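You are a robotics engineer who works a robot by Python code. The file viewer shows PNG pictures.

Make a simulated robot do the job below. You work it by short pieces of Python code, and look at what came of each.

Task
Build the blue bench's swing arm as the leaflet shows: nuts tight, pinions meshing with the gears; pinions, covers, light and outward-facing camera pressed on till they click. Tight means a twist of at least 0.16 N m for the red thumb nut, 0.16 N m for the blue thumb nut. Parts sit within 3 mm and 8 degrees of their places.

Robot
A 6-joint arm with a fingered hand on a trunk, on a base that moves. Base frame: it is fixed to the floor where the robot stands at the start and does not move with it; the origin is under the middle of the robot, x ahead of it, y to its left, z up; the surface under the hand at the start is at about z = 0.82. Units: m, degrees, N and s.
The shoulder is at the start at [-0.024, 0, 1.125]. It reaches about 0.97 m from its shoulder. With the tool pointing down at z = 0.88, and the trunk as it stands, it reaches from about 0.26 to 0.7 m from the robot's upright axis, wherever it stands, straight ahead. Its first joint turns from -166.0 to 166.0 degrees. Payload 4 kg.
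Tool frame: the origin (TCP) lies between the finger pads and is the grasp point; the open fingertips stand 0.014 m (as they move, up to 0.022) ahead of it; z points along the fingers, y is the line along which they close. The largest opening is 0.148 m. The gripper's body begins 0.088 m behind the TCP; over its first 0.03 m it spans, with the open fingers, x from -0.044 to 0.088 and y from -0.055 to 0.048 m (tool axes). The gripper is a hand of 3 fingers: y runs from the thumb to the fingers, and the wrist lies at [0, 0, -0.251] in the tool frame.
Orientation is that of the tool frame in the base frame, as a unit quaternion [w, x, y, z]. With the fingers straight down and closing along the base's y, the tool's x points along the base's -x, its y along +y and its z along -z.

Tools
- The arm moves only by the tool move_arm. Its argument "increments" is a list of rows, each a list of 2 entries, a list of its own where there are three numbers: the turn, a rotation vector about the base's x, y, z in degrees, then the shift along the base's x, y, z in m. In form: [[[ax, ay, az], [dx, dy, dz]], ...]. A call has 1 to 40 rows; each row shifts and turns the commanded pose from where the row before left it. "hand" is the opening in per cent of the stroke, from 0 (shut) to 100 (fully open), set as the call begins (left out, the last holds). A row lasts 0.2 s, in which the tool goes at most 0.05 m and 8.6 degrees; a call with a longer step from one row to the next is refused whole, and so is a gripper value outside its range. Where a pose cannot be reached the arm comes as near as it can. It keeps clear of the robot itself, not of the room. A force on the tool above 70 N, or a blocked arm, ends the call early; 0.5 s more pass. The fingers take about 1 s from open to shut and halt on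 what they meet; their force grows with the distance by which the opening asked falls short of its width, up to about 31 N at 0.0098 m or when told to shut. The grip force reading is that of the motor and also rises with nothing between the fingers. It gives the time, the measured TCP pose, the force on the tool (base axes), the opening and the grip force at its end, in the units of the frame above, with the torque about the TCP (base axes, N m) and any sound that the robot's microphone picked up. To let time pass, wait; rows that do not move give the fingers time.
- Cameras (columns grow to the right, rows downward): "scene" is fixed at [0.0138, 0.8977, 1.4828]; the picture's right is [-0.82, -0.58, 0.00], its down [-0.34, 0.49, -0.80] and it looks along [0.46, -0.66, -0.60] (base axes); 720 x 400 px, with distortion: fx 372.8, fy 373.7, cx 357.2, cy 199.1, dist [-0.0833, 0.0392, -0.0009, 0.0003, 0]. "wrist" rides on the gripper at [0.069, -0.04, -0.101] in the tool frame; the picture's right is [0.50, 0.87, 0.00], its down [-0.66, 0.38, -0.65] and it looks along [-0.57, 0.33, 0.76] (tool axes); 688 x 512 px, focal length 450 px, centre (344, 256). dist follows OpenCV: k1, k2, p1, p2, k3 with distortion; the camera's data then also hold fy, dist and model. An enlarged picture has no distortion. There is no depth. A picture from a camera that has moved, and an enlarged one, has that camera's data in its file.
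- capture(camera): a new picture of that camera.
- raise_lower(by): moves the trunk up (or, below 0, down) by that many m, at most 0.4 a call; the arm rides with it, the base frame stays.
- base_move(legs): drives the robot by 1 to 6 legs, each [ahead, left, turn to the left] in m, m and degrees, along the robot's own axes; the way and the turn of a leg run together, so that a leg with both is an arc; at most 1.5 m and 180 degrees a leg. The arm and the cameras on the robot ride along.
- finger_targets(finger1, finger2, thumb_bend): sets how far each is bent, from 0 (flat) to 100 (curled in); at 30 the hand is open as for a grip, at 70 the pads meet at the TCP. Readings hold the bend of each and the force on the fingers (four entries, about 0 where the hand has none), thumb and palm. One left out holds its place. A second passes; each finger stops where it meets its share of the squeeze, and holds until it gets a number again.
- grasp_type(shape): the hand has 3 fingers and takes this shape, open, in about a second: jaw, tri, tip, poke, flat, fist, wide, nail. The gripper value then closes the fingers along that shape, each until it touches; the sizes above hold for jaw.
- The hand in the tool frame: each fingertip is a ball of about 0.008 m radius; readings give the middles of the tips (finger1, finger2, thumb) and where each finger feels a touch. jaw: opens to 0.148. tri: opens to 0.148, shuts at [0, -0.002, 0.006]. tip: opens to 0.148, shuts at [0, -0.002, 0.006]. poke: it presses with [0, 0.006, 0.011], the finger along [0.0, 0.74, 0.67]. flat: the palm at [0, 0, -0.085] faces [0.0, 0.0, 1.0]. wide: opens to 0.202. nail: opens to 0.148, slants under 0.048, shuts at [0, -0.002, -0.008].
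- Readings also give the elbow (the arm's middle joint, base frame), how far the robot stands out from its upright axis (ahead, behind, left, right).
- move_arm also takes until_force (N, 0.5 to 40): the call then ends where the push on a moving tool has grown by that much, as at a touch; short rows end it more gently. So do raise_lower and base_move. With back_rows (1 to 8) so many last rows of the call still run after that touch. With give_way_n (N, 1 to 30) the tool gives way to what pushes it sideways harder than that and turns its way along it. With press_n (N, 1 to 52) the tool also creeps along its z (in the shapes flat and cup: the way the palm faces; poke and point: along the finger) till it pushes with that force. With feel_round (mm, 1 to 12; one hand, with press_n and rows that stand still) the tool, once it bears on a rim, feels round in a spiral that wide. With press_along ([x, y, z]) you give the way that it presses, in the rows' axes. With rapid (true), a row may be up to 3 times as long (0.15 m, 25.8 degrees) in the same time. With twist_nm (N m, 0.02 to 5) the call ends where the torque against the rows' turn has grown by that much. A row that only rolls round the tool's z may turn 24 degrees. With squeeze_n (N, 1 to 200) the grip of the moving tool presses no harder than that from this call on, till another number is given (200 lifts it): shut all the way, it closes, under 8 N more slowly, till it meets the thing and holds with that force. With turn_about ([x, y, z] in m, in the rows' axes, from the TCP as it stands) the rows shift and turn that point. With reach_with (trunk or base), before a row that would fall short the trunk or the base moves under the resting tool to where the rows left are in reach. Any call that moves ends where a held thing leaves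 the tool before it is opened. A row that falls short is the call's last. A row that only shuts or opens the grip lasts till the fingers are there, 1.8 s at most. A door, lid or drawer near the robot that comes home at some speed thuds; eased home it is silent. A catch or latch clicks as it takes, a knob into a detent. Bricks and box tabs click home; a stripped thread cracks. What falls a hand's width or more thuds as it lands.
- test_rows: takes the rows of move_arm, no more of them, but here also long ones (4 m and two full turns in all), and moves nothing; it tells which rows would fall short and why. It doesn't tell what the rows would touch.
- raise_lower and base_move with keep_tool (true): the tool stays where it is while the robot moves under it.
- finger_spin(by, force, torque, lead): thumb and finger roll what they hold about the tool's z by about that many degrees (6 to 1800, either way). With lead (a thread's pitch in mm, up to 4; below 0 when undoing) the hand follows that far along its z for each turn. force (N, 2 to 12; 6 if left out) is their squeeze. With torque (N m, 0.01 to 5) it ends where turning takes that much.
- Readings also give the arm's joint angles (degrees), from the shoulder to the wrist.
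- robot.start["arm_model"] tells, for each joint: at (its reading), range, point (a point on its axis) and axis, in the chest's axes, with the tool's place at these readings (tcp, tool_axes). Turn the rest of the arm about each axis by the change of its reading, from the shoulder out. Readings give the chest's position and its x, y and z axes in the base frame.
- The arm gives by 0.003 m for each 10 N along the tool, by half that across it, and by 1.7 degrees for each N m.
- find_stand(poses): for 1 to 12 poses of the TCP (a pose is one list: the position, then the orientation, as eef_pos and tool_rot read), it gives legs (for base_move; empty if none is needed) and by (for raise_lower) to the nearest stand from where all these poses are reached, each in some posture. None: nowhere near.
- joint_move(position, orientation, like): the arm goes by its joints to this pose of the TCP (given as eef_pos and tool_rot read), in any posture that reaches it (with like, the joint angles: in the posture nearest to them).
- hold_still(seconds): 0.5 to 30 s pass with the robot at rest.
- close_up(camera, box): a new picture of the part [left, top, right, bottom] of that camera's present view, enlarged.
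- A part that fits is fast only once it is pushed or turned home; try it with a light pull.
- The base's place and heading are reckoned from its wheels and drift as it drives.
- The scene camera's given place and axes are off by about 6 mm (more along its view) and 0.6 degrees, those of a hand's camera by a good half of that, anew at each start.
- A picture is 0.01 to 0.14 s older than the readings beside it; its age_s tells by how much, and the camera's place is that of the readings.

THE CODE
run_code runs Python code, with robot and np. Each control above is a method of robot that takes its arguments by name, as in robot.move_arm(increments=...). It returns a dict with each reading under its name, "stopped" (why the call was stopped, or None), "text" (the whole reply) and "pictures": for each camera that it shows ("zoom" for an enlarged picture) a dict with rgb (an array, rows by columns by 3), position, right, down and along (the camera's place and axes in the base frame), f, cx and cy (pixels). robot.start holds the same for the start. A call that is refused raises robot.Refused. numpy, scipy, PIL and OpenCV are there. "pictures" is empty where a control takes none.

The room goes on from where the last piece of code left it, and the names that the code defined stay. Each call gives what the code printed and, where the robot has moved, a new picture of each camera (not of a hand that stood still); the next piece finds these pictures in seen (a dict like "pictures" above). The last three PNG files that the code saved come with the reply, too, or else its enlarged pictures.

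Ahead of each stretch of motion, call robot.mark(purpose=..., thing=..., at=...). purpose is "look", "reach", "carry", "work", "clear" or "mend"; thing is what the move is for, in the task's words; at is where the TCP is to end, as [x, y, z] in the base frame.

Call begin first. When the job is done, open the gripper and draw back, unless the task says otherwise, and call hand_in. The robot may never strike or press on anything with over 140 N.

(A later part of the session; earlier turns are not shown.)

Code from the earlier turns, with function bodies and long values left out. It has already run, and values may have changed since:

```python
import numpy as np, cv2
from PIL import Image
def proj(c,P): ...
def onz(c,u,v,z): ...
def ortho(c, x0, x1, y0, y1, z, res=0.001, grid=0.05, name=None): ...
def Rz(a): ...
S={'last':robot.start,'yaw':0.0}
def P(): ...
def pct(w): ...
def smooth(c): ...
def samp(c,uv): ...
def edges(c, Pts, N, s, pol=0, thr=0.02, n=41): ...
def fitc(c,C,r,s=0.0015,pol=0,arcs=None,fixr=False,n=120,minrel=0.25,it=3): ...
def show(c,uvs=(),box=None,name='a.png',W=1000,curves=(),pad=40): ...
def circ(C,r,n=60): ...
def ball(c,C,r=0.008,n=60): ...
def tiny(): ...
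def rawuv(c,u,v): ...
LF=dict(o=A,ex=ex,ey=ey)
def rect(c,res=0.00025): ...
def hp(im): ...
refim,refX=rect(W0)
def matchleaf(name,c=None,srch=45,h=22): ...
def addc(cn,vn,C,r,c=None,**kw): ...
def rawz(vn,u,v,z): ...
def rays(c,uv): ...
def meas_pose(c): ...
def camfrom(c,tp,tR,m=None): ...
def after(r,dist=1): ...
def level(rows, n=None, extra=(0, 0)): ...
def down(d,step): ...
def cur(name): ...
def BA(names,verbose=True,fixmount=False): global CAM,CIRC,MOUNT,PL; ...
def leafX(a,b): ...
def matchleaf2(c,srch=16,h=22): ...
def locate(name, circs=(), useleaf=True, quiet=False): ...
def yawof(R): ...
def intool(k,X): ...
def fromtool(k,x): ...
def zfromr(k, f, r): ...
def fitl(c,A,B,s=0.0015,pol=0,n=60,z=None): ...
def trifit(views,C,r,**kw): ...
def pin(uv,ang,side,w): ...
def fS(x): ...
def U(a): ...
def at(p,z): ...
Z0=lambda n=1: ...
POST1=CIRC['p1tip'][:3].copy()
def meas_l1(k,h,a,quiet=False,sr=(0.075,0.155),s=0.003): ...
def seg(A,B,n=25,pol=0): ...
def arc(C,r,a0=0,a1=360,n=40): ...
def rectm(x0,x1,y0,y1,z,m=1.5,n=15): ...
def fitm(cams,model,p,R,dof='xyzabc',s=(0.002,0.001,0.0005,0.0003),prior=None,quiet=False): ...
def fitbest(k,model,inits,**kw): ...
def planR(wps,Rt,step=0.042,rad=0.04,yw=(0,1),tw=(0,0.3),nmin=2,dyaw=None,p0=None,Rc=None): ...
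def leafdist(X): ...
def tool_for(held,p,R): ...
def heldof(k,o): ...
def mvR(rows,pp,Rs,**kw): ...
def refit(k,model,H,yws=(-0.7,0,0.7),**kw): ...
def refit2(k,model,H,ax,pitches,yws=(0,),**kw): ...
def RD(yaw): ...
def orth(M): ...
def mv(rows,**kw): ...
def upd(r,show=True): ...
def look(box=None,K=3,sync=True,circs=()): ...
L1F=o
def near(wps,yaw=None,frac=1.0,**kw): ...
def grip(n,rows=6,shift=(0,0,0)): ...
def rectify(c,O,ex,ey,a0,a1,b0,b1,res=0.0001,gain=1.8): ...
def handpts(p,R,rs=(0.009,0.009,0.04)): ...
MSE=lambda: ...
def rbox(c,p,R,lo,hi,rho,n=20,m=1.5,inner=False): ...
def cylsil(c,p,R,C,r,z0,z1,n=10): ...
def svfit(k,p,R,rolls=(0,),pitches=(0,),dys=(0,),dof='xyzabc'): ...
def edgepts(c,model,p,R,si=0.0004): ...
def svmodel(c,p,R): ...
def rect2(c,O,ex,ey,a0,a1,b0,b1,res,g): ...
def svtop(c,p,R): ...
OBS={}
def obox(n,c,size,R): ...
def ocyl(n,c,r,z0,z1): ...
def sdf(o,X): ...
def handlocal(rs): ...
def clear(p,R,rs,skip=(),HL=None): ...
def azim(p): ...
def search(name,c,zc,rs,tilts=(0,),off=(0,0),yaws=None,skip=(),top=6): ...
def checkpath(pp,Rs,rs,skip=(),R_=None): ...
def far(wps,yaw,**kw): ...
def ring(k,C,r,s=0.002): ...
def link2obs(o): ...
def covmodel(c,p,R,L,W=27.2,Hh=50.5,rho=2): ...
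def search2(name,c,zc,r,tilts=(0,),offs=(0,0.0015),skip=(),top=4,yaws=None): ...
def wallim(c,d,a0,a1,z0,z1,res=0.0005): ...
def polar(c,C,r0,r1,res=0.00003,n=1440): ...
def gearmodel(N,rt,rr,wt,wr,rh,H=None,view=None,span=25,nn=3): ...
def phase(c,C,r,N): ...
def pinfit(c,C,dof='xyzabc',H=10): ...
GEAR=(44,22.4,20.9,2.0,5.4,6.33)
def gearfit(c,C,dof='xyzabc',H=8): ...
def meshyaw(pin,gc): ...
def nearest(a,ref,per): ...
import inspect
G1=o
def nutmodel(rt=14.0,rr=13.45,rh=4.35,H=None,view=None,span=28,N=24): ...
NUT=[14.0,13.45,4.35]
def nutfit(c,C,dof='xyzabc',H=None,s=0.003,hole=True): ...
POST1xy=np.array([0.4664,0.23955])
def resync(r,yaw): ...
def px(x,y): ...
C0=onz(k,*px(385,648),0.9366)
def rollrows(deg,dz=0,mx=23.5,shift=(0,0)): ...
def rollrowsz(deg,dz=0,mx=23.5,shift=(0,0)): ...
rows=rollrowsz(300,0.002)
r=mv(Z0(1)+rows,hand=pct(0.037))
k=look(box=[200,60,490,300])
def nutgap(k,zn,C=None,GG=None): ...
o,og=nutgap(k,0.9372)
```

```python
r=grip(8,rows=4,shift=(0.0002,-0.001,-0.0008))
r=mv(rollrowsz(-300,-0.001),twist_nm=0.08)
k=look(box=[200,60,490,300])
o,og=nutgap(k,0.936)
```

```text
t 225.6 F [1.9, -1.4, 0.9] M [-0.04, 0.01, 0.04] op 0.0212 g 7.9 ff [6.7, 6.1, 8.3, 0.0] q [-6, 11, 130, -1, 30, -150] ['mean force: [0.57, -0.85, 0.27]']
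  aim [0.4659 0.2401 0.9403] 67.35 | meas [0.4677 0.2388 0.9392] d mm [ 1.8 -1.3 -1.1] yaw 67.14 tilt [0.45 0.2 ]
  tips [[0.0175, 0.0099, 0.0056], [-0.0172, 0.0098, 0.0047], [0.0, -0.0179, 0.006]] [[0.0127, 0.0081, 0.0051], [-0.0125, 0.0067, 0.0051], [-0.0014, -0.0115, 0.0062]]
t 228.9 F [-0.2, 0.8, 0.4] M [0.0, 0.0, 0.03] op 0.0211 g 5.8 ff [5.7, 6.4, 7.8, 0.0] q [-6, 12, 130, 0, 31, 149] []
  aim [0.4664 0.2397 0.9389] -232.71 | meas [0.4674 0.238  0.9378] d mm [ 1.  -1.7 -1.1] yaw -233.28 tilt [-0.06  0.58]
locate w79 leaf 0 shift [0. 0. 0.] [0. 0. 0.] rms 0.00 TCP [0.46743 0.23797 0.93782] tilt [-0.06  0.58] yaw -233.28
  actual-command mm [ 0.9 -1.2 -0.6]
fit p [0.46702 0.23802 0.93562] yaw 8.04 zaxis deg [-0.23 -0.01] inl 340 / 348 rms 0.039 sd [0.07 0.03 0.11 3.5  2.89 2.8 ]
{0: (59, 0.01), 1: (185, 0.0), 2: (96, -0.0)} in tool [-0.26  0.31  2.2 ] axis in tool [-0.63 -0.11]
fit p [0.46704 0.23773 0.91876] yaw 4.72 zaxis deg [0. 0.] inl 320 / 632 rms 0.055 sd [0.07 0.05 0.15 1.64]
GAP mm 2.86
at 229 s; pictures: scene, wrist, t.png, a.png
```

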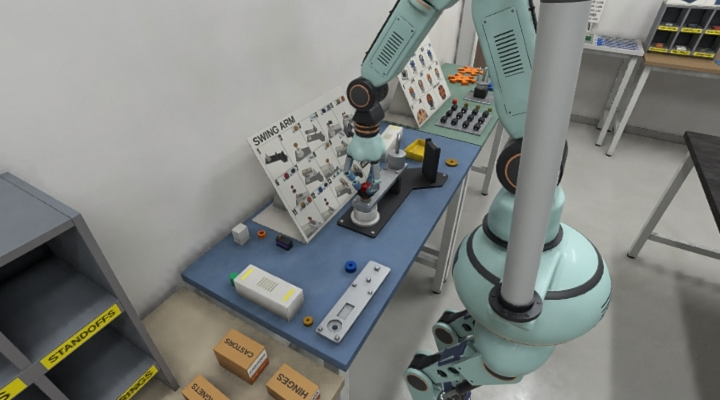

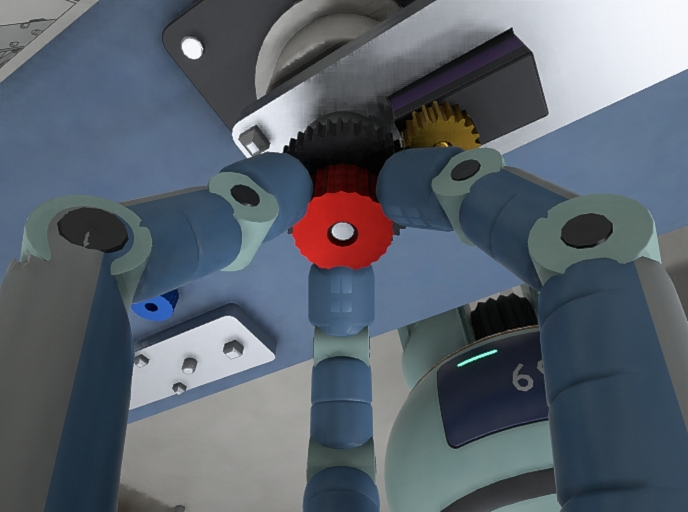

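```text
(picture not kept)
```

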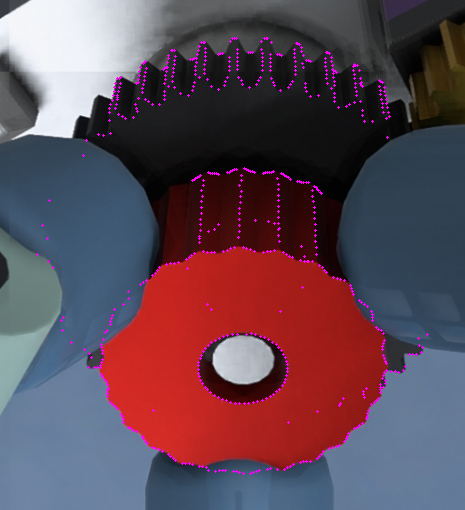

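```python
def stroke(deg=300,dz=-0.0007,sq=8,back=300,tw=0.08,mx=23.5):
    mv(Z0(2)+rollrowsz(back),hand=pct(0.037))
    grip(sq,rows=4)
    return mv(rollrowsz(-deg,dz,mx=mx),twist_nm=tw)
for i in range(2):
    r=stroke()
    if r['stopped']: break
k=look(box=[200,60,490,300])
o,og=nutgap(k,0.934)
```

```text
t 233.1 F [-0.4, -0.1, -0.5] M [0.01, 0.01, 0.01] op 0.0381 g 0.0 ff [0.0, 0.0, 0.1, 0.1] q [-6, 12, 130, -1, 31, -150] []
  aim [0.4674 0.238  0.9378] 66.72 | meas [0.466  0.2393 0.9388] d mm [-1.4  1.4  0.9] yaw 67.03 tilt [0.17 0.2 ]
t 234.9 F [-1.0, 0.3, -0.2] M [0.0, 0.0, 0.0] op 0.0259 g 5.8 ff [4.8, 5.0, 3.7, 0.0] q [-6, 12, 130, -1, 30, -150] ['mean force: [-0.53, 0.13, 0.19]']
  aim [0.466  0.2393 0.9388] 67.03 | meas [0.4656 0.2395 0.9381] d mm [-0.4  0.2 -0.6] yaw 66.92 tilt [0.14 0.25]
  tips [[0.0157, 0.0098, 0.0053], [-0.0174, 0.01, 0.0044], [-0.0008, -0.0194, 0.0049]] [[0.0112, 0.0057, 0.0043], [-0.0122, 0.0061, 0.005], [0.0002, -0.0136, 0.005]]
t 238.2 F [-2.6, -1.4, 0.5] M [-0.01, 0.05, 0.01] op 0.0253 g 8.1 ff [5.7, 5.7, 4.3, 0.0] q [-6, 12, 130, 0, 31, 149] []
  aim [0.4659 0.2394 0.9379] -233.0 | meas [0.4665 0.2387 0.9366] d mm [ 0.6 -0.7 -1.3] yaw -233.17 tilt [-0.14  0.47]
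t 242.6 F [0.0, 0.3, -0.3] M [-0.03, 0.02, 0.0] op 0.0376 g 0.1 ff [0.0, 0.0, 0.1, 0.1] q [-6, 12, 130, -1, 30, -150] []
  aim [0.4665 0.2387 0.9366] 66.83 | meas [0.4664 0.2397 0.9368] d mm [-0.1  1.   0.3] yaw 67.15 tilt [0.47 0.29]
t 243.9 F [0.3, 0.0, -0.3] M [0.0, 0.0, -0.01] op 0.0234 g 8.0 ff [6.7, 6.2, 7.5, 0.0] q [-6, 12, 130, -1, 30, -150] ['mean force: [0.35, -0.42, 0.26]']
  aim [0.4664 0.2397 0.9368] 67.15 | meas [0.4667 0.2395 0.9364] d mm [ 0.3 -0.2 -0.5] yaw 66.99 tilt [0.42 0.25]
  tips [[0.0174, 0.0099, 0.0063], [-0.0155, 0.0092, 0.0047], [-0.0006, -0.0186, 0.0059]] [[0.0118, 0.0075, 0.0058], [-0.0116, 0.0072, 0.0053], [-0.0002, -0.013, 0.0067]]
t 247.1 F [-0.6, 0.2, -0.4] M [0.0, 0.0, 0.05] op 0.0227 g 7.6 ff [7.7, 7.5, 6.4, 0.1] q [-6, 12, 130, 0, 31, 149] []
  aim [0.4665 0.2396 0.936 ] -232.9 | meas [0.4679 0.2392 0.9356] d mm [ 1.4 -0.4 -0.4] yaw -233.12 tilt [-0.27  0.51]
locate w80 leaf 0 shift [0. 0. 0.] [0. 0. 0.] rms 0.00 TCP [0.46788 0.23922 0.93557] tilt [-0.27  0.51] yaw -233.12
  actual-command mm [ 1.1  0.4 -1.3]
fit p [0.46744 0.23894 0.93406] yaw 11.09 zaxis deg [-0.11 -0.01] inl 345 / 348 rms 0.036 sd [0.07 0.04 0.11 3.69 2.71 3.01]
{0: (60, 0.01), 1: (189, -0.0), 2: (96, -0.0)} in tool [-0.02  0.52  1.5 ] axis in tool [-0.63 -0.  ]
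fit p [0.46747 0.23868 0.91928] yaw 4.47 zaxis deg [0. 0.] inl 328 / 632 rms 0.048 sd [0.06 0.04 0.13 1.48]
GAP mm 0.78
at 247 s; pictures: scene, wrist, t.png, a.png
```

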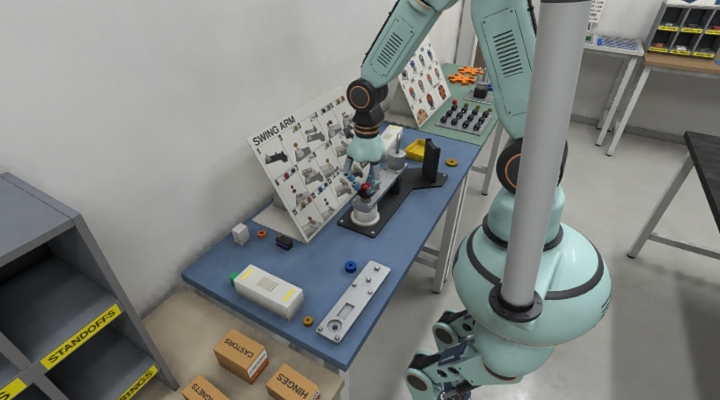

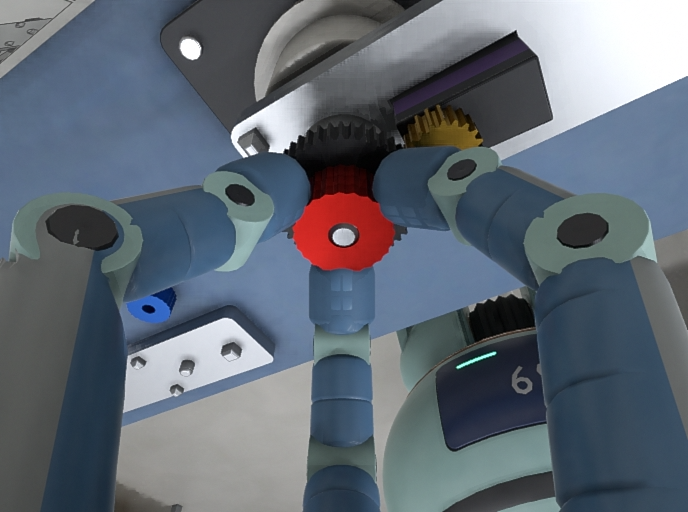

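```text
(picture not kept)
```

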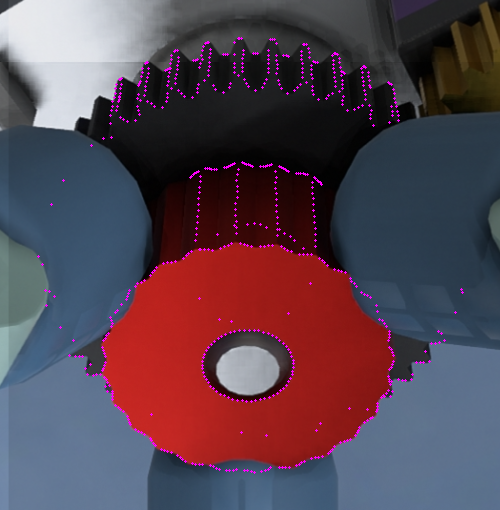

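```python
mv(Z0(2)+rollrowsz(300,0.0008),hand=pct(0.037))
grip(14,rows=5)
rows=[[[0,0,-a],[0,0,0]] for a in [12,22,22,22,22,20,16,12]+[8]*19]
r=mv(rows,twist_nm=0.15)
r2=robot.hold_still(seconds=0.5);print(r2['moment'],r2['wrist_force'])
k=look(box=[200,60,490,300])
o,og=nutgap(k,0.9333)
```

```text
t 251.3 F [0.4, -0.4, 0.0] M [0.05, -0.01, 0.0] op 0.0377 g 0.1 ff [0.0, 0.1, 0.1, 0.1] q [-6, 12, 130, -1, 30, -150] []
  aim [0.4679 0.2392 0.9364] 66.88 | meas [0.4657 0.2387 0.9364] d mm [-2.1 -0.5  0. ] yaw 67.25 tilt [0.4  0.24]
t 253.3 F [-1.2, -0.3, -0.3] M [-0.02, 0.02, 0.0] op 0.0234 g 14.0 ff [11.1, 11.4, 11.5, 0.0] q [-6, 12, 130, -1, 30, -150] ['mean force: [-0.33, -0.03, 0.43]']
  aim [0.4657 0.2387 0.9364] 67.25 | meas [0.4661 0.2389 0.9367] d mm [0.3 0.2 0.3] yaw 66.91 tilt [0.32 0.33]
  tips [[0.0163, 0.0102, 0.0052], [-0.017, 0.0103, 0.0064], [-0.0004, -0.0176, 0.0042]] [[0.0123, 0.0058, 0.0054], [-0.0119, 0.0058, 0.0057], [0.0003, -0.0132, 0.0041]]
t 256.6 F [0.9, -0.3, 0.0] M [0.03, -0.02, 0.15] op 0.0235 g 14.3 ff [11.7, 13.6, 14.0, 0.0] q [-6, 12, 130, -2, 31, 36] ['stopped in row 14: the torque grew by the amount asked; the commanded pose is now the measured one']
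  aim [0.4658 0.2388 0.9365] -232.85 | meas [0.4671 0.2385 0.9347] d mm [ 1.2 -0.3 -1.8] yaw -117.60 tilt [-0.51 -0.4 ]
[0.04, 0.01, 0.2] [1.6, -0.5, 0.2]
locate w81 leaf 0 shift [0. 0. 0.] [0. 0. 0.] rms 0.00 TCP [0.46706 0.23846 0.93467] tilt [-0.52 -0.4 ] yaw -117.58
  actual-command mm [ 0. -0.  0.]
fit p [0.46652 0.23991 0.93251] yaw 0.97 zaxis deg [-0.17  0.08] inl 299 / 324 rms 0.043 sd [0.02 0.09 0.12 2.72 4.26 2.96]
{0: (60, -0.01), 1: (167, -0.0), 2: (72, 0.01)} in tool [ 1.06 -1.15  2.16] axis in tool [-0.59 -0.46]
fit p [0.4662  0.2402  0.91836] yaw 4.69 zaxis deg [0. 0.] inl 346 / 632 rms 0.053 sd [0.03 0.07 0.12 1.28]
GAP mm 0.14
at 257 s; pictures: scene, wrist, t.png, a.png
```

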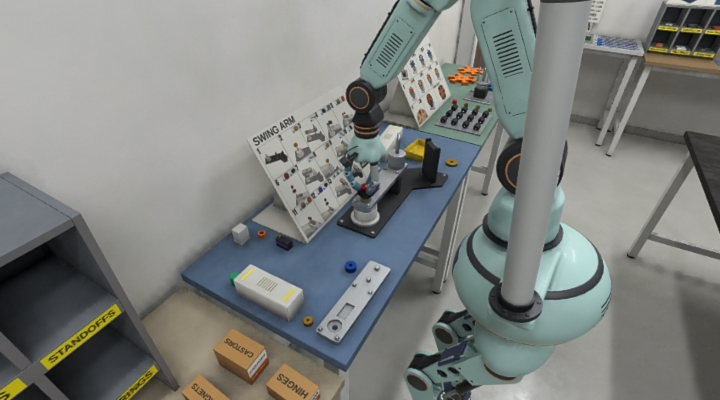

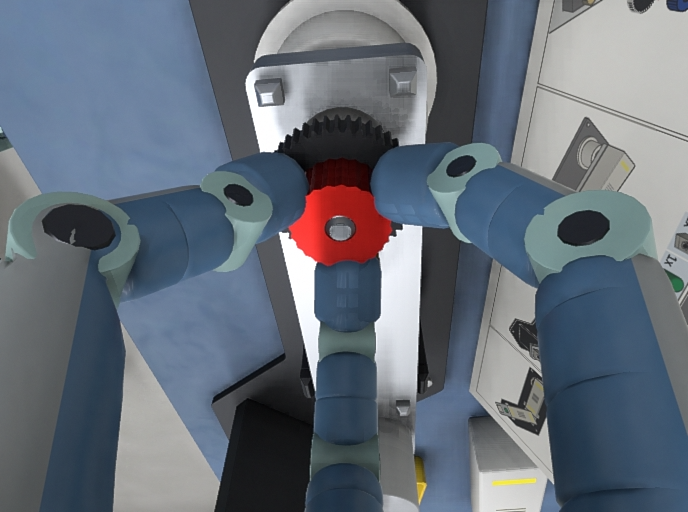

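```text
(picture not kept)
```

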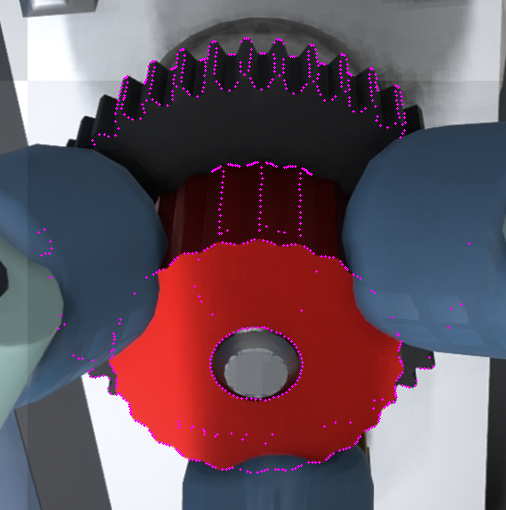

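```python
print(r2['touch'],r2['fingertips'],r2['finger forces'])
print([l for l in r2['text'].split('\n') if 'mean' in l or 'moment' in l])
y0=o['yaw'];hy0=yawof(k['TR'])
r=mv([[[0,0,-2.0],[0,0,0.0001 if i<4 else 0]] for i in range(12)],twist_nm=0.08)
ms=[robot.hold_still(seconds=0.5)['moment'] for i in range(1)];print(ms, r['touch'])
k=look(box=[200,60,490,300])
o,og=nutgap(k,0.9328)
print('hand turned',yawof(k['TR'])-hy0,'nut turned (mod 15)',(o['yaw']-y0))
```

```text
[[0.0133, 0.0048, 0.0053], [-0.0113, 0.0056, 0.0054], [0.0008, -0.0139, 0.0049]] [[0.0169, 0.0075, 0.0053], [-0.0139, 0.0102, 0.0042], [-0.0005, -0.0189, 0.0051]] [11.7, 13.7, 0.1, 0.1, 14.0, 0.0]
['mean force: [0.92, -0.17, 0.41]', 'moment: [0.04, 0.01, 0.2]']
t 258.3 F [0.5, 0.0, -0.2] M [0.02, -0.03, 0.28] op 0.0235 g 14.0 ff [10.2, 14.3, 14.8, 0.0] q [-6, 12, 130, -2, 31, 39] ['stopped in row 3: the torque grew by the amount asked; the commanded pose is now the measured one']
  aim [0.4671 0.2385 0.9351] -141.58 | meas [0.467  0.238  0.9354] d mm [-0.  -0.4  0.4] yaw -121.01 tilt [-0.7  -0.38]
[[0.0, 0.03, 0.27]] [[0.0125, 0.0053, 0.0046], [-0.0119, 0.0061, 0.0046], [0.001, -0.0134, 0.0041]]
locate w82 leaf 0 shift [0. 0. 0.] [0. 0. 0.] rms 0.00 TCP [0.46702 0.23802 0.93544] tilt [-0.7  -0.38] yaw -121.01
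  actual-command mm [-0.  0. -0.]
fit p [0.46617 0.2396  0.93327] yaw -2.08 zaxis deg [-0.08  0.21] inl 292 / 324 rms 0.042 sd [0.02 0.09 0.13 2.74 4.28 2.93]
{0: (56, 0.0), 1: (165, -0.0), 2: (71, 0.0)} in tool [ 0.94 -1.52  2.17] axis in tool [-0.55 -0.58]
fit p [0.46583 0.23987 0.91913] yaw 4.68 zaxis deg [0. 0.] inl 312 / 610 rms 0.048 sd [0.03 0.08 0.14 1.6 ]
GAP mm 0.14
hand turned -3.42784621507154 nut turned (mod 15) -3.056541182014233
at 259 s; pictures: scene, wrist, t.png, a.png
```

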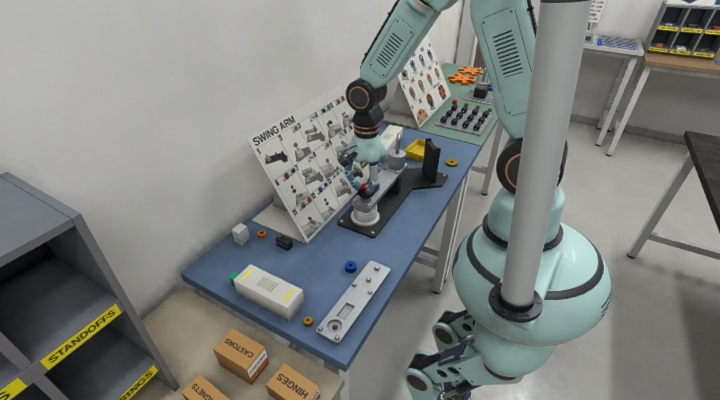

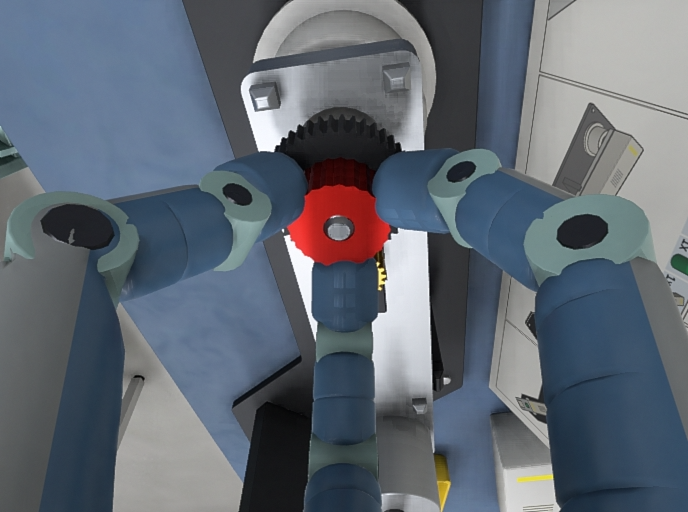

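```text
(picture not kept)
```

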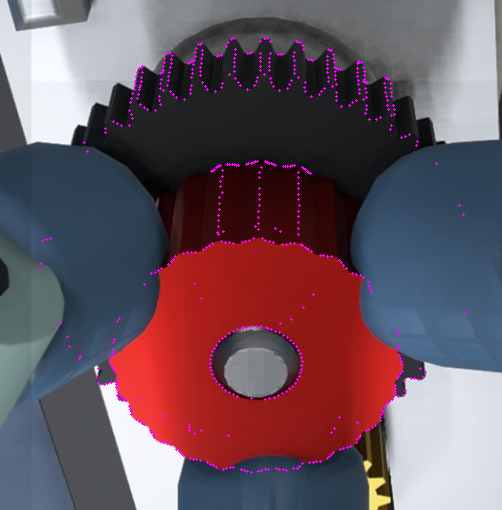

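```python
NUT1=o
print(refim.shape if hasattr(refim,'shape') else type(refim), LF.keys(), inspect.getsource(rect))
Image.fromarray(refim).resize((1400,int(1400*refim.shape[0]/refim.shape[1])),Image.LANCZOS).save('a.png')
Cc=np.array([0.627,-0.142,0.871])
for n,c in CAM.items():
    if 'rgb' not in c: continue
    uv=proj(c,Cc);d=(Cc-c['p'])@c['R'][2]
    if d>0 and 0<uv[0]<c['rgb'].shape[1] and 0<uv[1]<c['rgb'].shape[0]: print(n,c['p'].round(3),(uv/c['rgb'].shape[1::-1]).round(2),round(d,3),round(c['f']))
```

```text
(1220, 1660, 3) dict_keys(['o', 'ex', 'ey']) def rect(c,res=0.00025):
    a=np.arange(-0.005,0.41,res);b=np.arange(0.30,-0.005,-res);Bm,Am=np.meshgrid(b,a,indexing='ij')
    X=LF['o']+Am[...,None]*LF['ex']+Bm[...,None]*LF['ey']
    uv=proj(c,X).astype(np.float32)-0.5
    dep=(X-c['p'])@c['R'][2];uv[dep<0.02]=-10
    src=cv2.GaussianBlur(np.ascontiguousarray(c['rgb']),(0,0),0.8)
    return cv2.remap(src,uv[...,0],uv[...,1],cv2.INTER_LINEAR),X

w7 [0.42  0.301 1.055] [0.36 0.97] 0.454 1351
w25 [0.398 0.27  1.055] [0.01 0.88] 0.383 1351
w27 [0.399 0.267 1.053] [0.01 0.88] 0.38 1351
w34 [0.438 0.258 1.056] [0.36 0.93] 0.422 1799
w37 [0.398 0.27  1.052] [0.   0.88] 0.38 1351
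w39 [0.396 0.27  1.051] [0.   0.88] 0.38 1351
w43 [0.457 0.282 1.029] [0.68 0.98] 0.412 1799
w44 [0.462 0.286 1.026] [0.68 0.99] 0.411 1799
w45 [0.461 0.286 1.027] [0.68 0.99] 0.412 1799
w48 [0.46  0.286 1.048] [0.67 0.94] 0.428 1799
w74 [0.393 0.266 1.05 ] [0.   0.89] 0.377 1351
at 259 s; pictures: a.png
```

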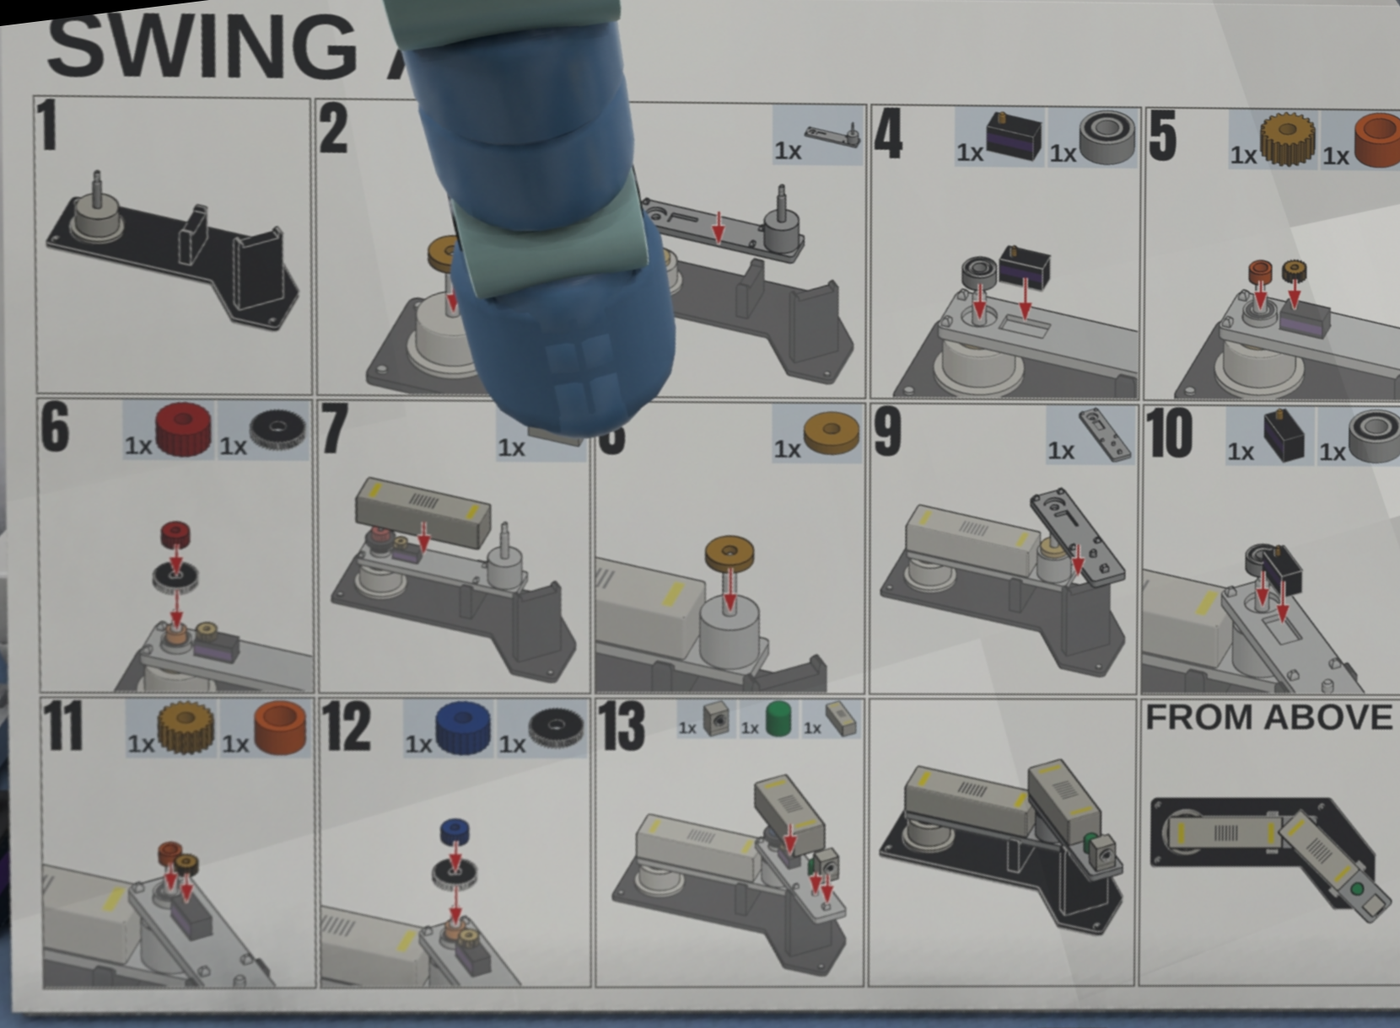

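```python
print(L1F['p'],L1F['yaw'],np.degrees(L1F['R'][:2,2]))
def l1(s,t,z=0): return L1F['p']+L1F['R']@np.array([s,t,z])*1e-3
tiles=[];names=[]
for n,c in CAM.items():
    if 'rgb' not in c or not n.startswith('w') or int(n[1:])<21: continue
    for (s,t) in [(160,20.5),(160,-20.5)]:
        X=l1(s,t,3);uv=proj(c,X);d=(X-c['p'])@c['R'][2]
        if d>0 and 30<uv[0]<c['rgb'].shape[1]-30 and 30<uv[1]<c['rgb'].shape[0]-30:
            w=int(0.014*c['f']/d);im=cv2.getRectSubPix(np.ascontiguousarray(c['rgb']),(2*w,2*w),(float(uv[0]),float(uv[1])));im=cv2.resize(im,(130,130));cv2.putText(im,n+' %d'%t,(2,12),0,0.45,(255,255,0),1);tiles.append(im)
while len(tiles)%10: tiles.append(np.zeros((130,130,3),np.uint8))
Image.fromarray(np.vstack([np.hstack(tiles[i:i+10]) for i in range(0,len(tiles),10)])).save('a.png')
```

```text
[0.46669044 0.23935203 0.890983  ] -82.77055116908507 [-0.02786228  0.09553822]
at 259 s; pictures: a.png
```

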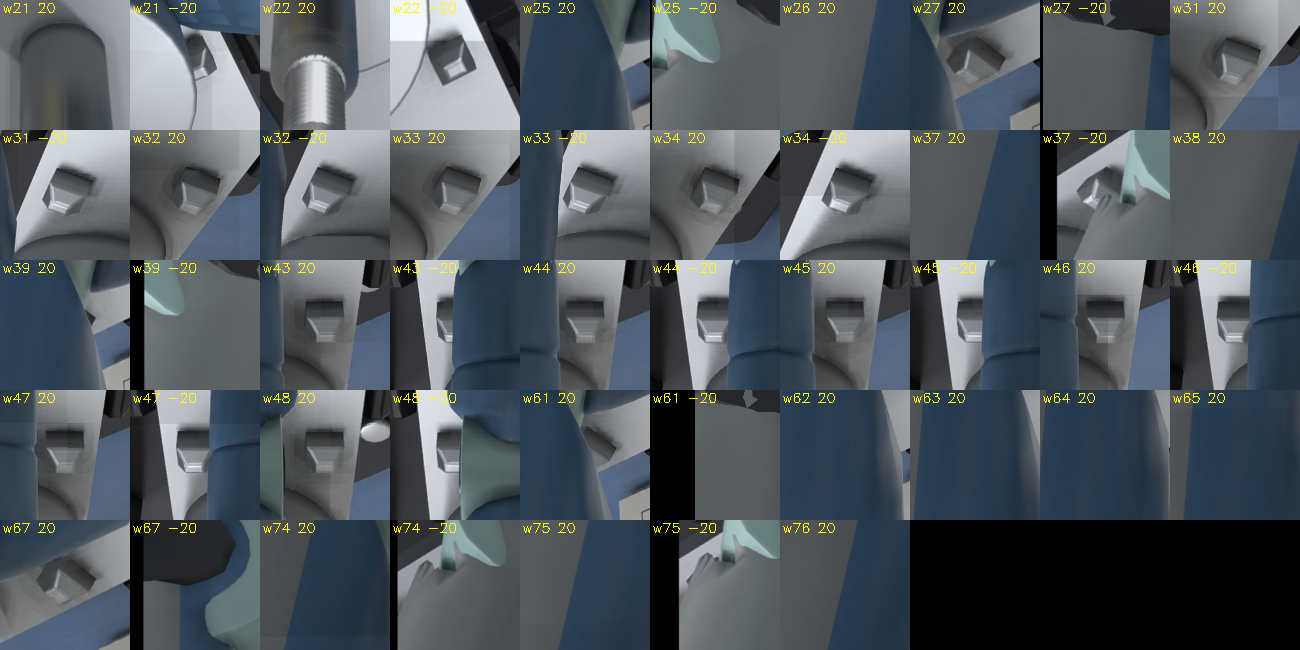

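```python
ex,ey=L1F['R'][:,0],L1F['R'][:,1]
ims=[]
for n,s,t in [('w22',160,-20.5),('w34',160,-20.5),('w34',160,20.5),('w67',-22.5,-20.5),('w67',-22.5,20.5),('w81',-22.5,20.5)]:
    im=rectify(CAM[n],L1F['p'],ex,ey,(s-11)*1e-3,(s+11)*1e-3-1e-7,(t-11)*1e-3,(t+11)*1e-3,res=0.00005,gain=1.1);ims.append(im[:438,:438])
Image.fromarray(np.vstack([np.hstack(ims[:3]),np.hstack(ims[3:])])).save('a.png')
```

```text
at 259 s; pictures: a.png
```

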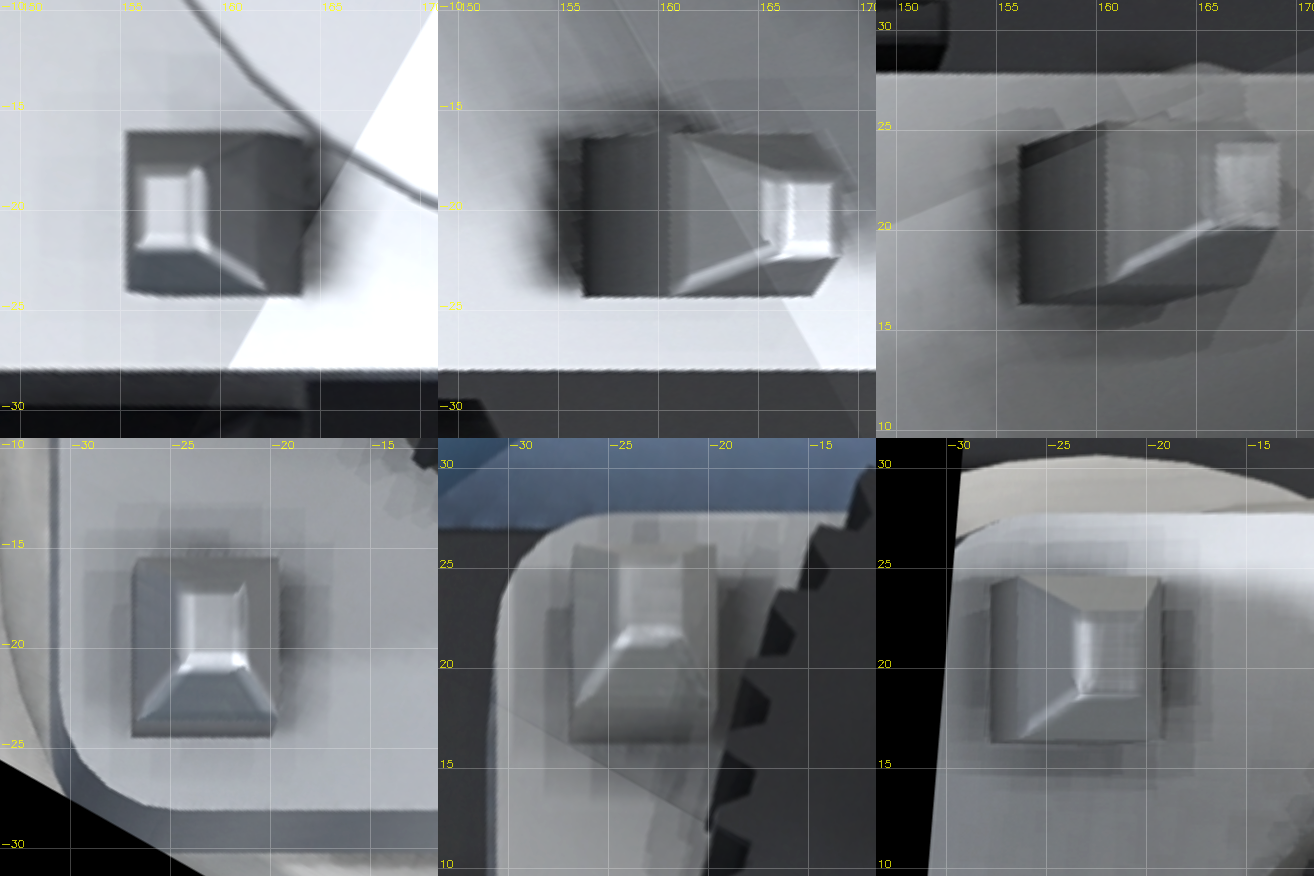

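```python
robot.mark(purpose='clear',thing='red thumb nut',at=[0.467,0.238,0.97])
r=mv(Z0(2)+[[[0,0,0],[0,0,0.003]],[[0,0,0],[0,0,0.005]]],hand=pct(0.045))
k=look(box=[200,60,490,300])
o,og=nutgap(k,0.9333)
print('nut yaw before',NUT1['yaw']%15,'now',o['yaw']%15)
ocyl('nut1',POST1,0.014,0.919,0.9335);OBS.pop('red')
obox('tray',[0.52,-0.17,0.835],[0.07,0.09,0.03],Rz(7))
CV=np.array([0.627,-0.142,0.8705])
hov=at(CV,0.915)+0.011*U(12)
pp,Rs=far([at(S['cmd'],0.985),[0.50,0.15,1.035],[0.56,0.0,1.035],at(hov,0.97)+[-0.01,0.025,0],hov],-78,rs=0.055,test=True)
```

```text
t 260.8 F [-0.6, 0.4, -0.4] M [0.02, 0.0, -0.03] op 0.046 g 0.1 ff [0.1, 0.0, 0.0, 0.0] q [-6, 12, 129, -2, 32, 39] []
  aim [0.467  0.238  0.9434] -121.01 | meas [0.4687 0.2375 0.9424] d mm [ 1.7 -0.5 -1.1] yaw -121.54 tilt [-0.62 -0.31]
locate w83 leaf 0 shift [0. 0. 0.] [0. 0. 0.] rms 0.00 TCP [0.46869 0.2375  0.94236] tilt [-0.62 -0.31] yaw -121.54
  actual-command mm [ 1.7 -0.5 -1.1]
fit p [0.46671 0.23939 0.93303] yaw -2.18 zaxis deg [-0.06  0.15] inl 347 / 348 rms 0.033 sd [0.02 0.08 0.12 2.49 3.95 2.93]
{0: (60, 0.0), 1: (192, -0.0), 2: (95, 0.01)} in tool [ 0.67 -2.62  9.35] axis in tool [-0.5 -0.5]
fit p [0.46638 0.23965 0.91887] yaw 4.62 zaxis deg [0. 0.] inl 434 / 632 rms 0.044 sd [0.02 0.07 0.12 0.96]
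GAP mm 0.15
nut yaw before 12.91826913624585 now 12.818904847329957
  path clearance ((0.0153, 'pin1', 'f1'), 1) of 17 rows; end (0.0306, 'cover1', 'f1')
17 every row is in reach
fingertips at the last pose, as now bent (base frame): [[0.647, -0.11, 0.909], [0.659, -0.163, 0.909], [0.608, -0.146, 0.909]]
at 261 s; pictures: scene, wrist, t.png, a.png
```

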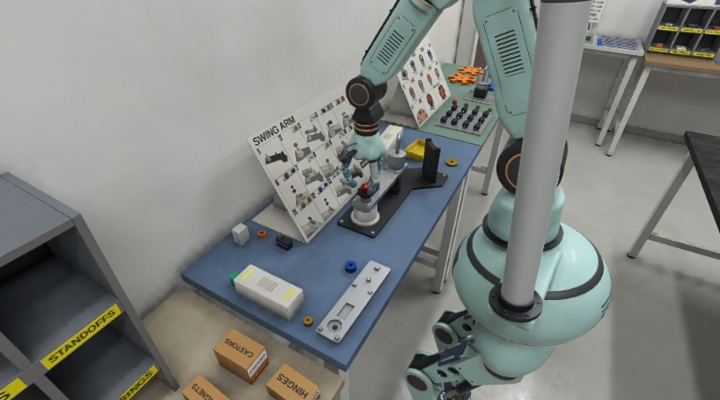

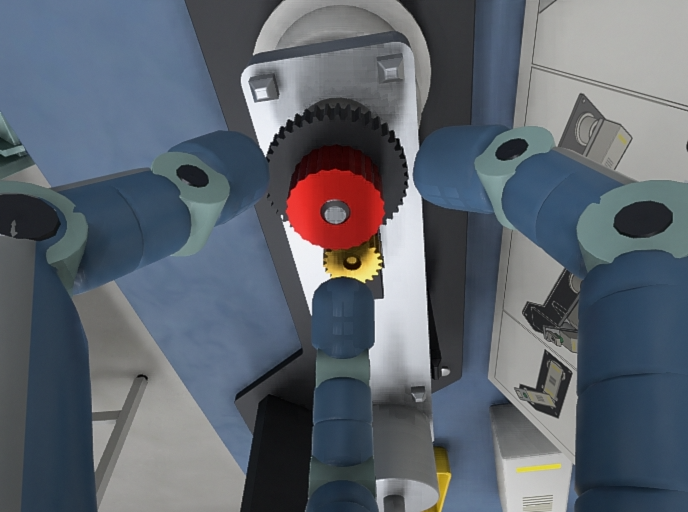

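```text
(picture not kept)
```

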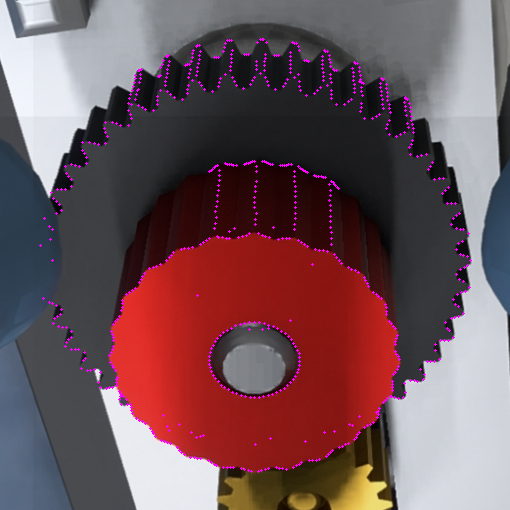

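```python
robot.mark(purpose='reach',thing='long cover',at=[float(hov[0]),float(hov[1]),0.8625])
r=far([at(S['cmd'],0.985),[0.50,0.15,1.035],[0.56,0.0,1.035],at(hov,0.97)+[-0.01,0.025,0],hov],-78,rs=0.055,hand=pct(0.096))
k=look()
im=ortho(k,0.55,0.76,-0.29,-0.03,0.8705,res=0.00025,grid=0.02,name='a.png')
```

```text
path clearance ((0.0153, 'pin1', 'f1'), 1) of 17 rows; end (0.0306, 'cover1', 'f1')
t 264.4 F [-0.1, -0.4, 0.9] M [0.0, 0.0, 0.01] op 0.0941 g 0.1 ff [0.1, 0.0, 0.0, 0.0] q [33, 47, 69, 5, 58, -47] []
  aim [ 0.6378 -0.1397  0.915 ] -78.37 | meas [ 0.637  -0.1394  0.9148] d mm [-0.7  0.3 -0.2] yaw -78.38 tilt [0.11 0.33]
locate w84 leaf 0 shift [0. 0. 0.] [0. 0. 0.] rms 0.00 TCP [ 0.63704 -0.13939  0.91478] tilt [0.11 0.33] yaw -78.38
  actual-command mm [-0.7  0.3 -0.2]
at 264 s; pictures: scene, wrist, t.png, a.png
```

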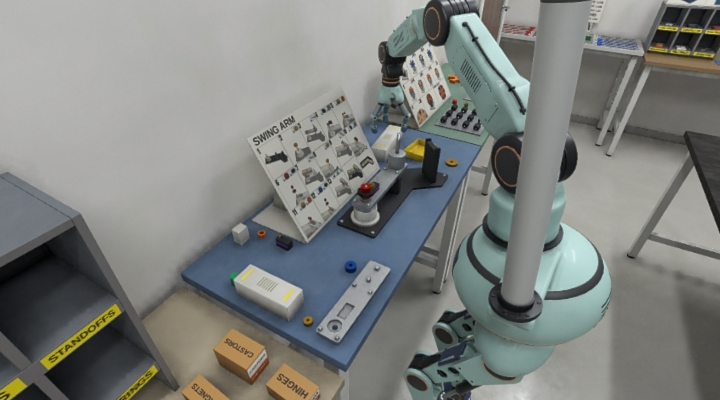

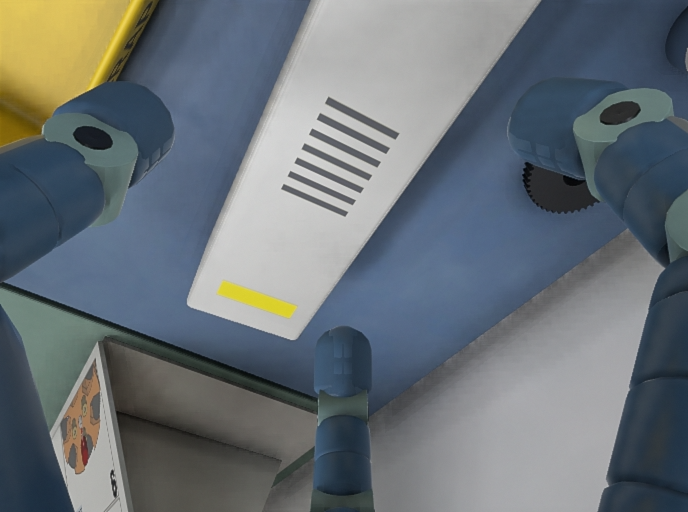

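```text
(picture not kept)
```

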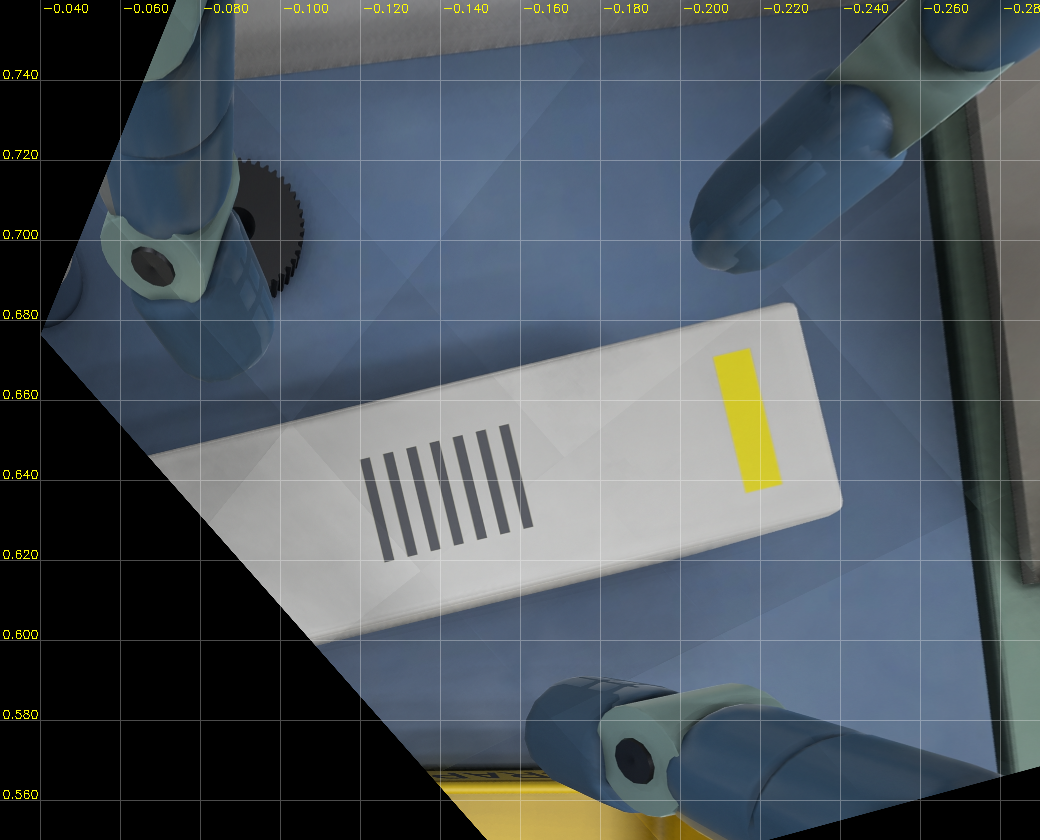

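```python
c0=np.array([0.6367,-0.1415,0.8705]);R_=Rz(-76.3)
def vents(pitch=6.0,w=2.5,L=13.25,n=7):
    m=[]
    for i in range(n):
        s=(i-(n-1)/2)*pitch;m+=[seg([s-w/2,-L+1,0],[s-w/2,L-1,0],10),seg([s+w/2,-L+1,0],[s+w/2,L-1,0],10),seg([s-w/4,L,0],[s+w/4,L,0],3),seg([s-w/4,-L,0],[s+w/4,-L,0],3)]
    return m
o=fitm(k,vents(),c0,R_,dof='xyc',s=(0.0008,0.0005,0.0003));print(o['res'])
ex,ey=o['R'][:,0],o['R'][:,1]
a=rectify(k,o['p'],ex,ey,-0.025,0.025,-0.032,0.032,res=0.0001,gain=1.1);b=rectify(k,o['p'],ex,ey,0.06,0.11,-0.032,0.032,res=0.0001,gain=1.1)
Image.fromarray(np.hstack([a,b])).save('a.png')
```

```text
fit p [ 0.63684 -0.14154  0.8705 ] yaw -76.44 zaxis deg [0. 0.] inl 182 / 182 rms 0.073 sd [0.07 0.03 2.85]
{0: (10, -0.12), 1: (10, -0.11), 2: (3, -0.05), 3: (3, 0.03), 4: (10, -0.07), 5: (10, -0.11), 6: (3, -0.05), 7: (3, 0.04), 8: (10, -0.01), 9: (10, -0.03), 10: (3, -0.06), 11: (3, 0.03), 12: (10, -0.0), 13: (10, 0.0), 14: (3, -0.06), 15: (3, 0.04), 16: (10, 0.03), 17: (10, 0.01), 18: (3, -0.07), 19: (3, 0.04), 20: (10, 0.1), 21: (10, 0.08), 22: (3, -0.07), 23: (3, 0.03), 24: (10, 0.11), 25: (10, 0.12), 26: (3, -0.07), 27: (3, 0.02)}
at 264 s; pictures: a.png
```

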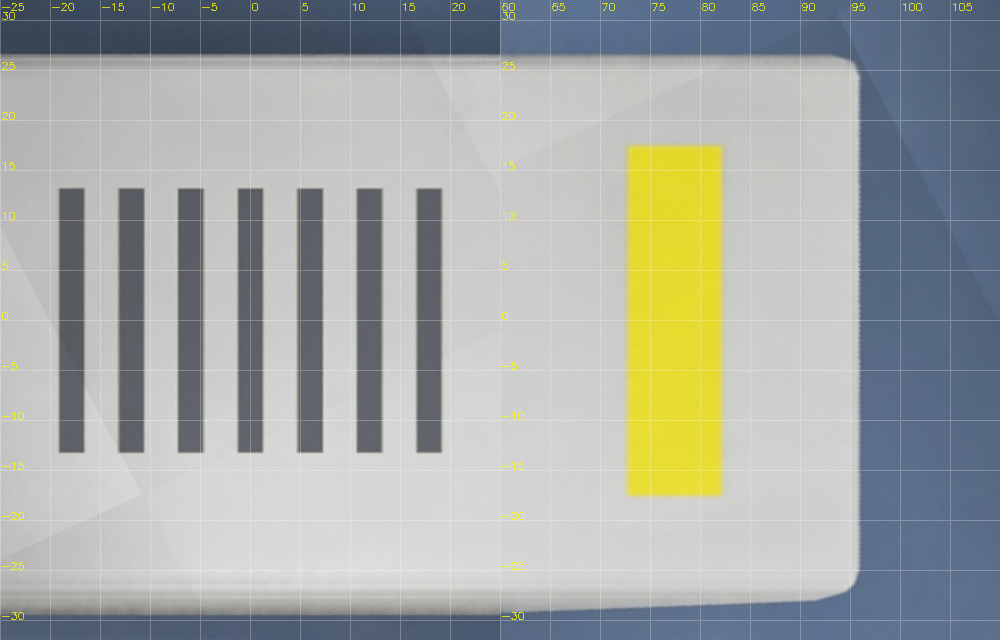

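```python
CP=dict(L=97.6,W=27.2,H=50.5,y0=73.2,y1=82.8,yw=17.6,vl=13.3)
def cover(c,p,R,CP=CP,box=True):
    m=[(np.vstack([x[0] for x in vents(L=CP['vl'])]),np.vstack([x[1] for x in vents(L=CP['vl'])]))]
    for sg in (1,-1):
        mm=rectm(min(sg*CP['y0'],sg*CP['y1']),max(sg*CP['y0'],sg*CP['y1']),-CP['yw'],CP['yw'],0,m=1,n=12);m+=mm
    if box: m+=covmodel(c,p,R,CP['L'],CP['W'],CP['H'])
    return m
o=fitm(k,cover(k,o['p'],o['R']),o['p'],o['R'],dof='xyzabc',s=(0.001,0.0005,0.0003));print(o['res'])
CV1=o;obox('cover1',o['p']-[0,0,0.02525],[0.196,0.0544,0.0505],o['R']);obox('tray',[0.53,-0.17,0.835],[0.075,0.1,0.04],Rz(0))
tg=at(o['p'],0.8625)+0.0125*U(o['yaw']+90);print(tg,clear(tg,RD(o['yaw']),[0.055]*3))
r=near([at(tg,0.895),tg],yaw=o['yaw'],step=0.015,rad=0.01,until_force=5)
k=look()
o=fitm(k,cover(k,o['p'],o['R']),o['p'],o['R'],dof='xyzabc',s=(0.002,0.001,0.0005,0.0003));print(o['res'],intool(k,o['p'])*1e3)
show(k,[o['uv']],name='a.png');None
```

```text
fit p [ 0.63705 -0.14177  0.86995] yaw -76.44 zaxis deg [0.79 0.08] inl 260 / 428 rms 0.056 sd [0.07 0.09 0.2  1.79 1.17 0.67]
{0: (182, -0.0), 1: (12, 0.02), 2: (12, 0.0), 3: (12, -0.01), 4: (8, 0.11), 5: (0, None), 6: (0, None), 7: (0, None), 8: (0, None), 9: (17, -0.02), 10: (0, 0.23), 11: (0, None), 12: (14, -0.11), 13: (0, None), 14: (3, -0.24)}
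[ 0.64920608 -0.13883549  0.8625    ] (0.0036, 'cover1', 'f1')
t 267.0 F [0.1, 0.5, -0.6] M [-0.03, -0.02, -0.03] op 0.0941 g 0.0 ff [0.0, 0.1, 0.0, 0.0] q [32, 53, 66, 4, 55, -48] []
  aim [ 0.6492 -0.1388  0.8625] -76.44 | meas [ 0.6508 -0.1387  0.8639] d mm [1.6 0.2 1.4] yaw -76.39 tilt [-0.03 -0.26]
locate w85 leaf 0 shift [0. 0. 0.] [0. 0. 0.] rms 0.00 TCP [ 0.65084 -0.13866  0.86386] tilt [-0.03 -0.26] yaw -76.39
  actual-command mm [1.1 0.4 1.2]
fit p [ 0.6377  -0.14274  0.87075] yaw -76.42 zaxis deg [-0.06 -0.08] inl 278 / 378 rms 0.032 sd [0.05 0.08 0.12 0.92 1.85 0.53]
{0: (182, -0.0), 1: (12, 0.0), 2: (12, -0.01), 3: (12, -0.06), 4: (12, 0.06), 5: (0, None), 6: (0, None), 7: (0, None), 8: (0, None), 9: (16, 0.01), 10: (7, 0.16), 11: (0, None), 12: (25, -0.0)} [ -0.90416998 -13.74268034  -6.86013238]
at 267 s; pictures: scene, wrist, t.png, a.png
```

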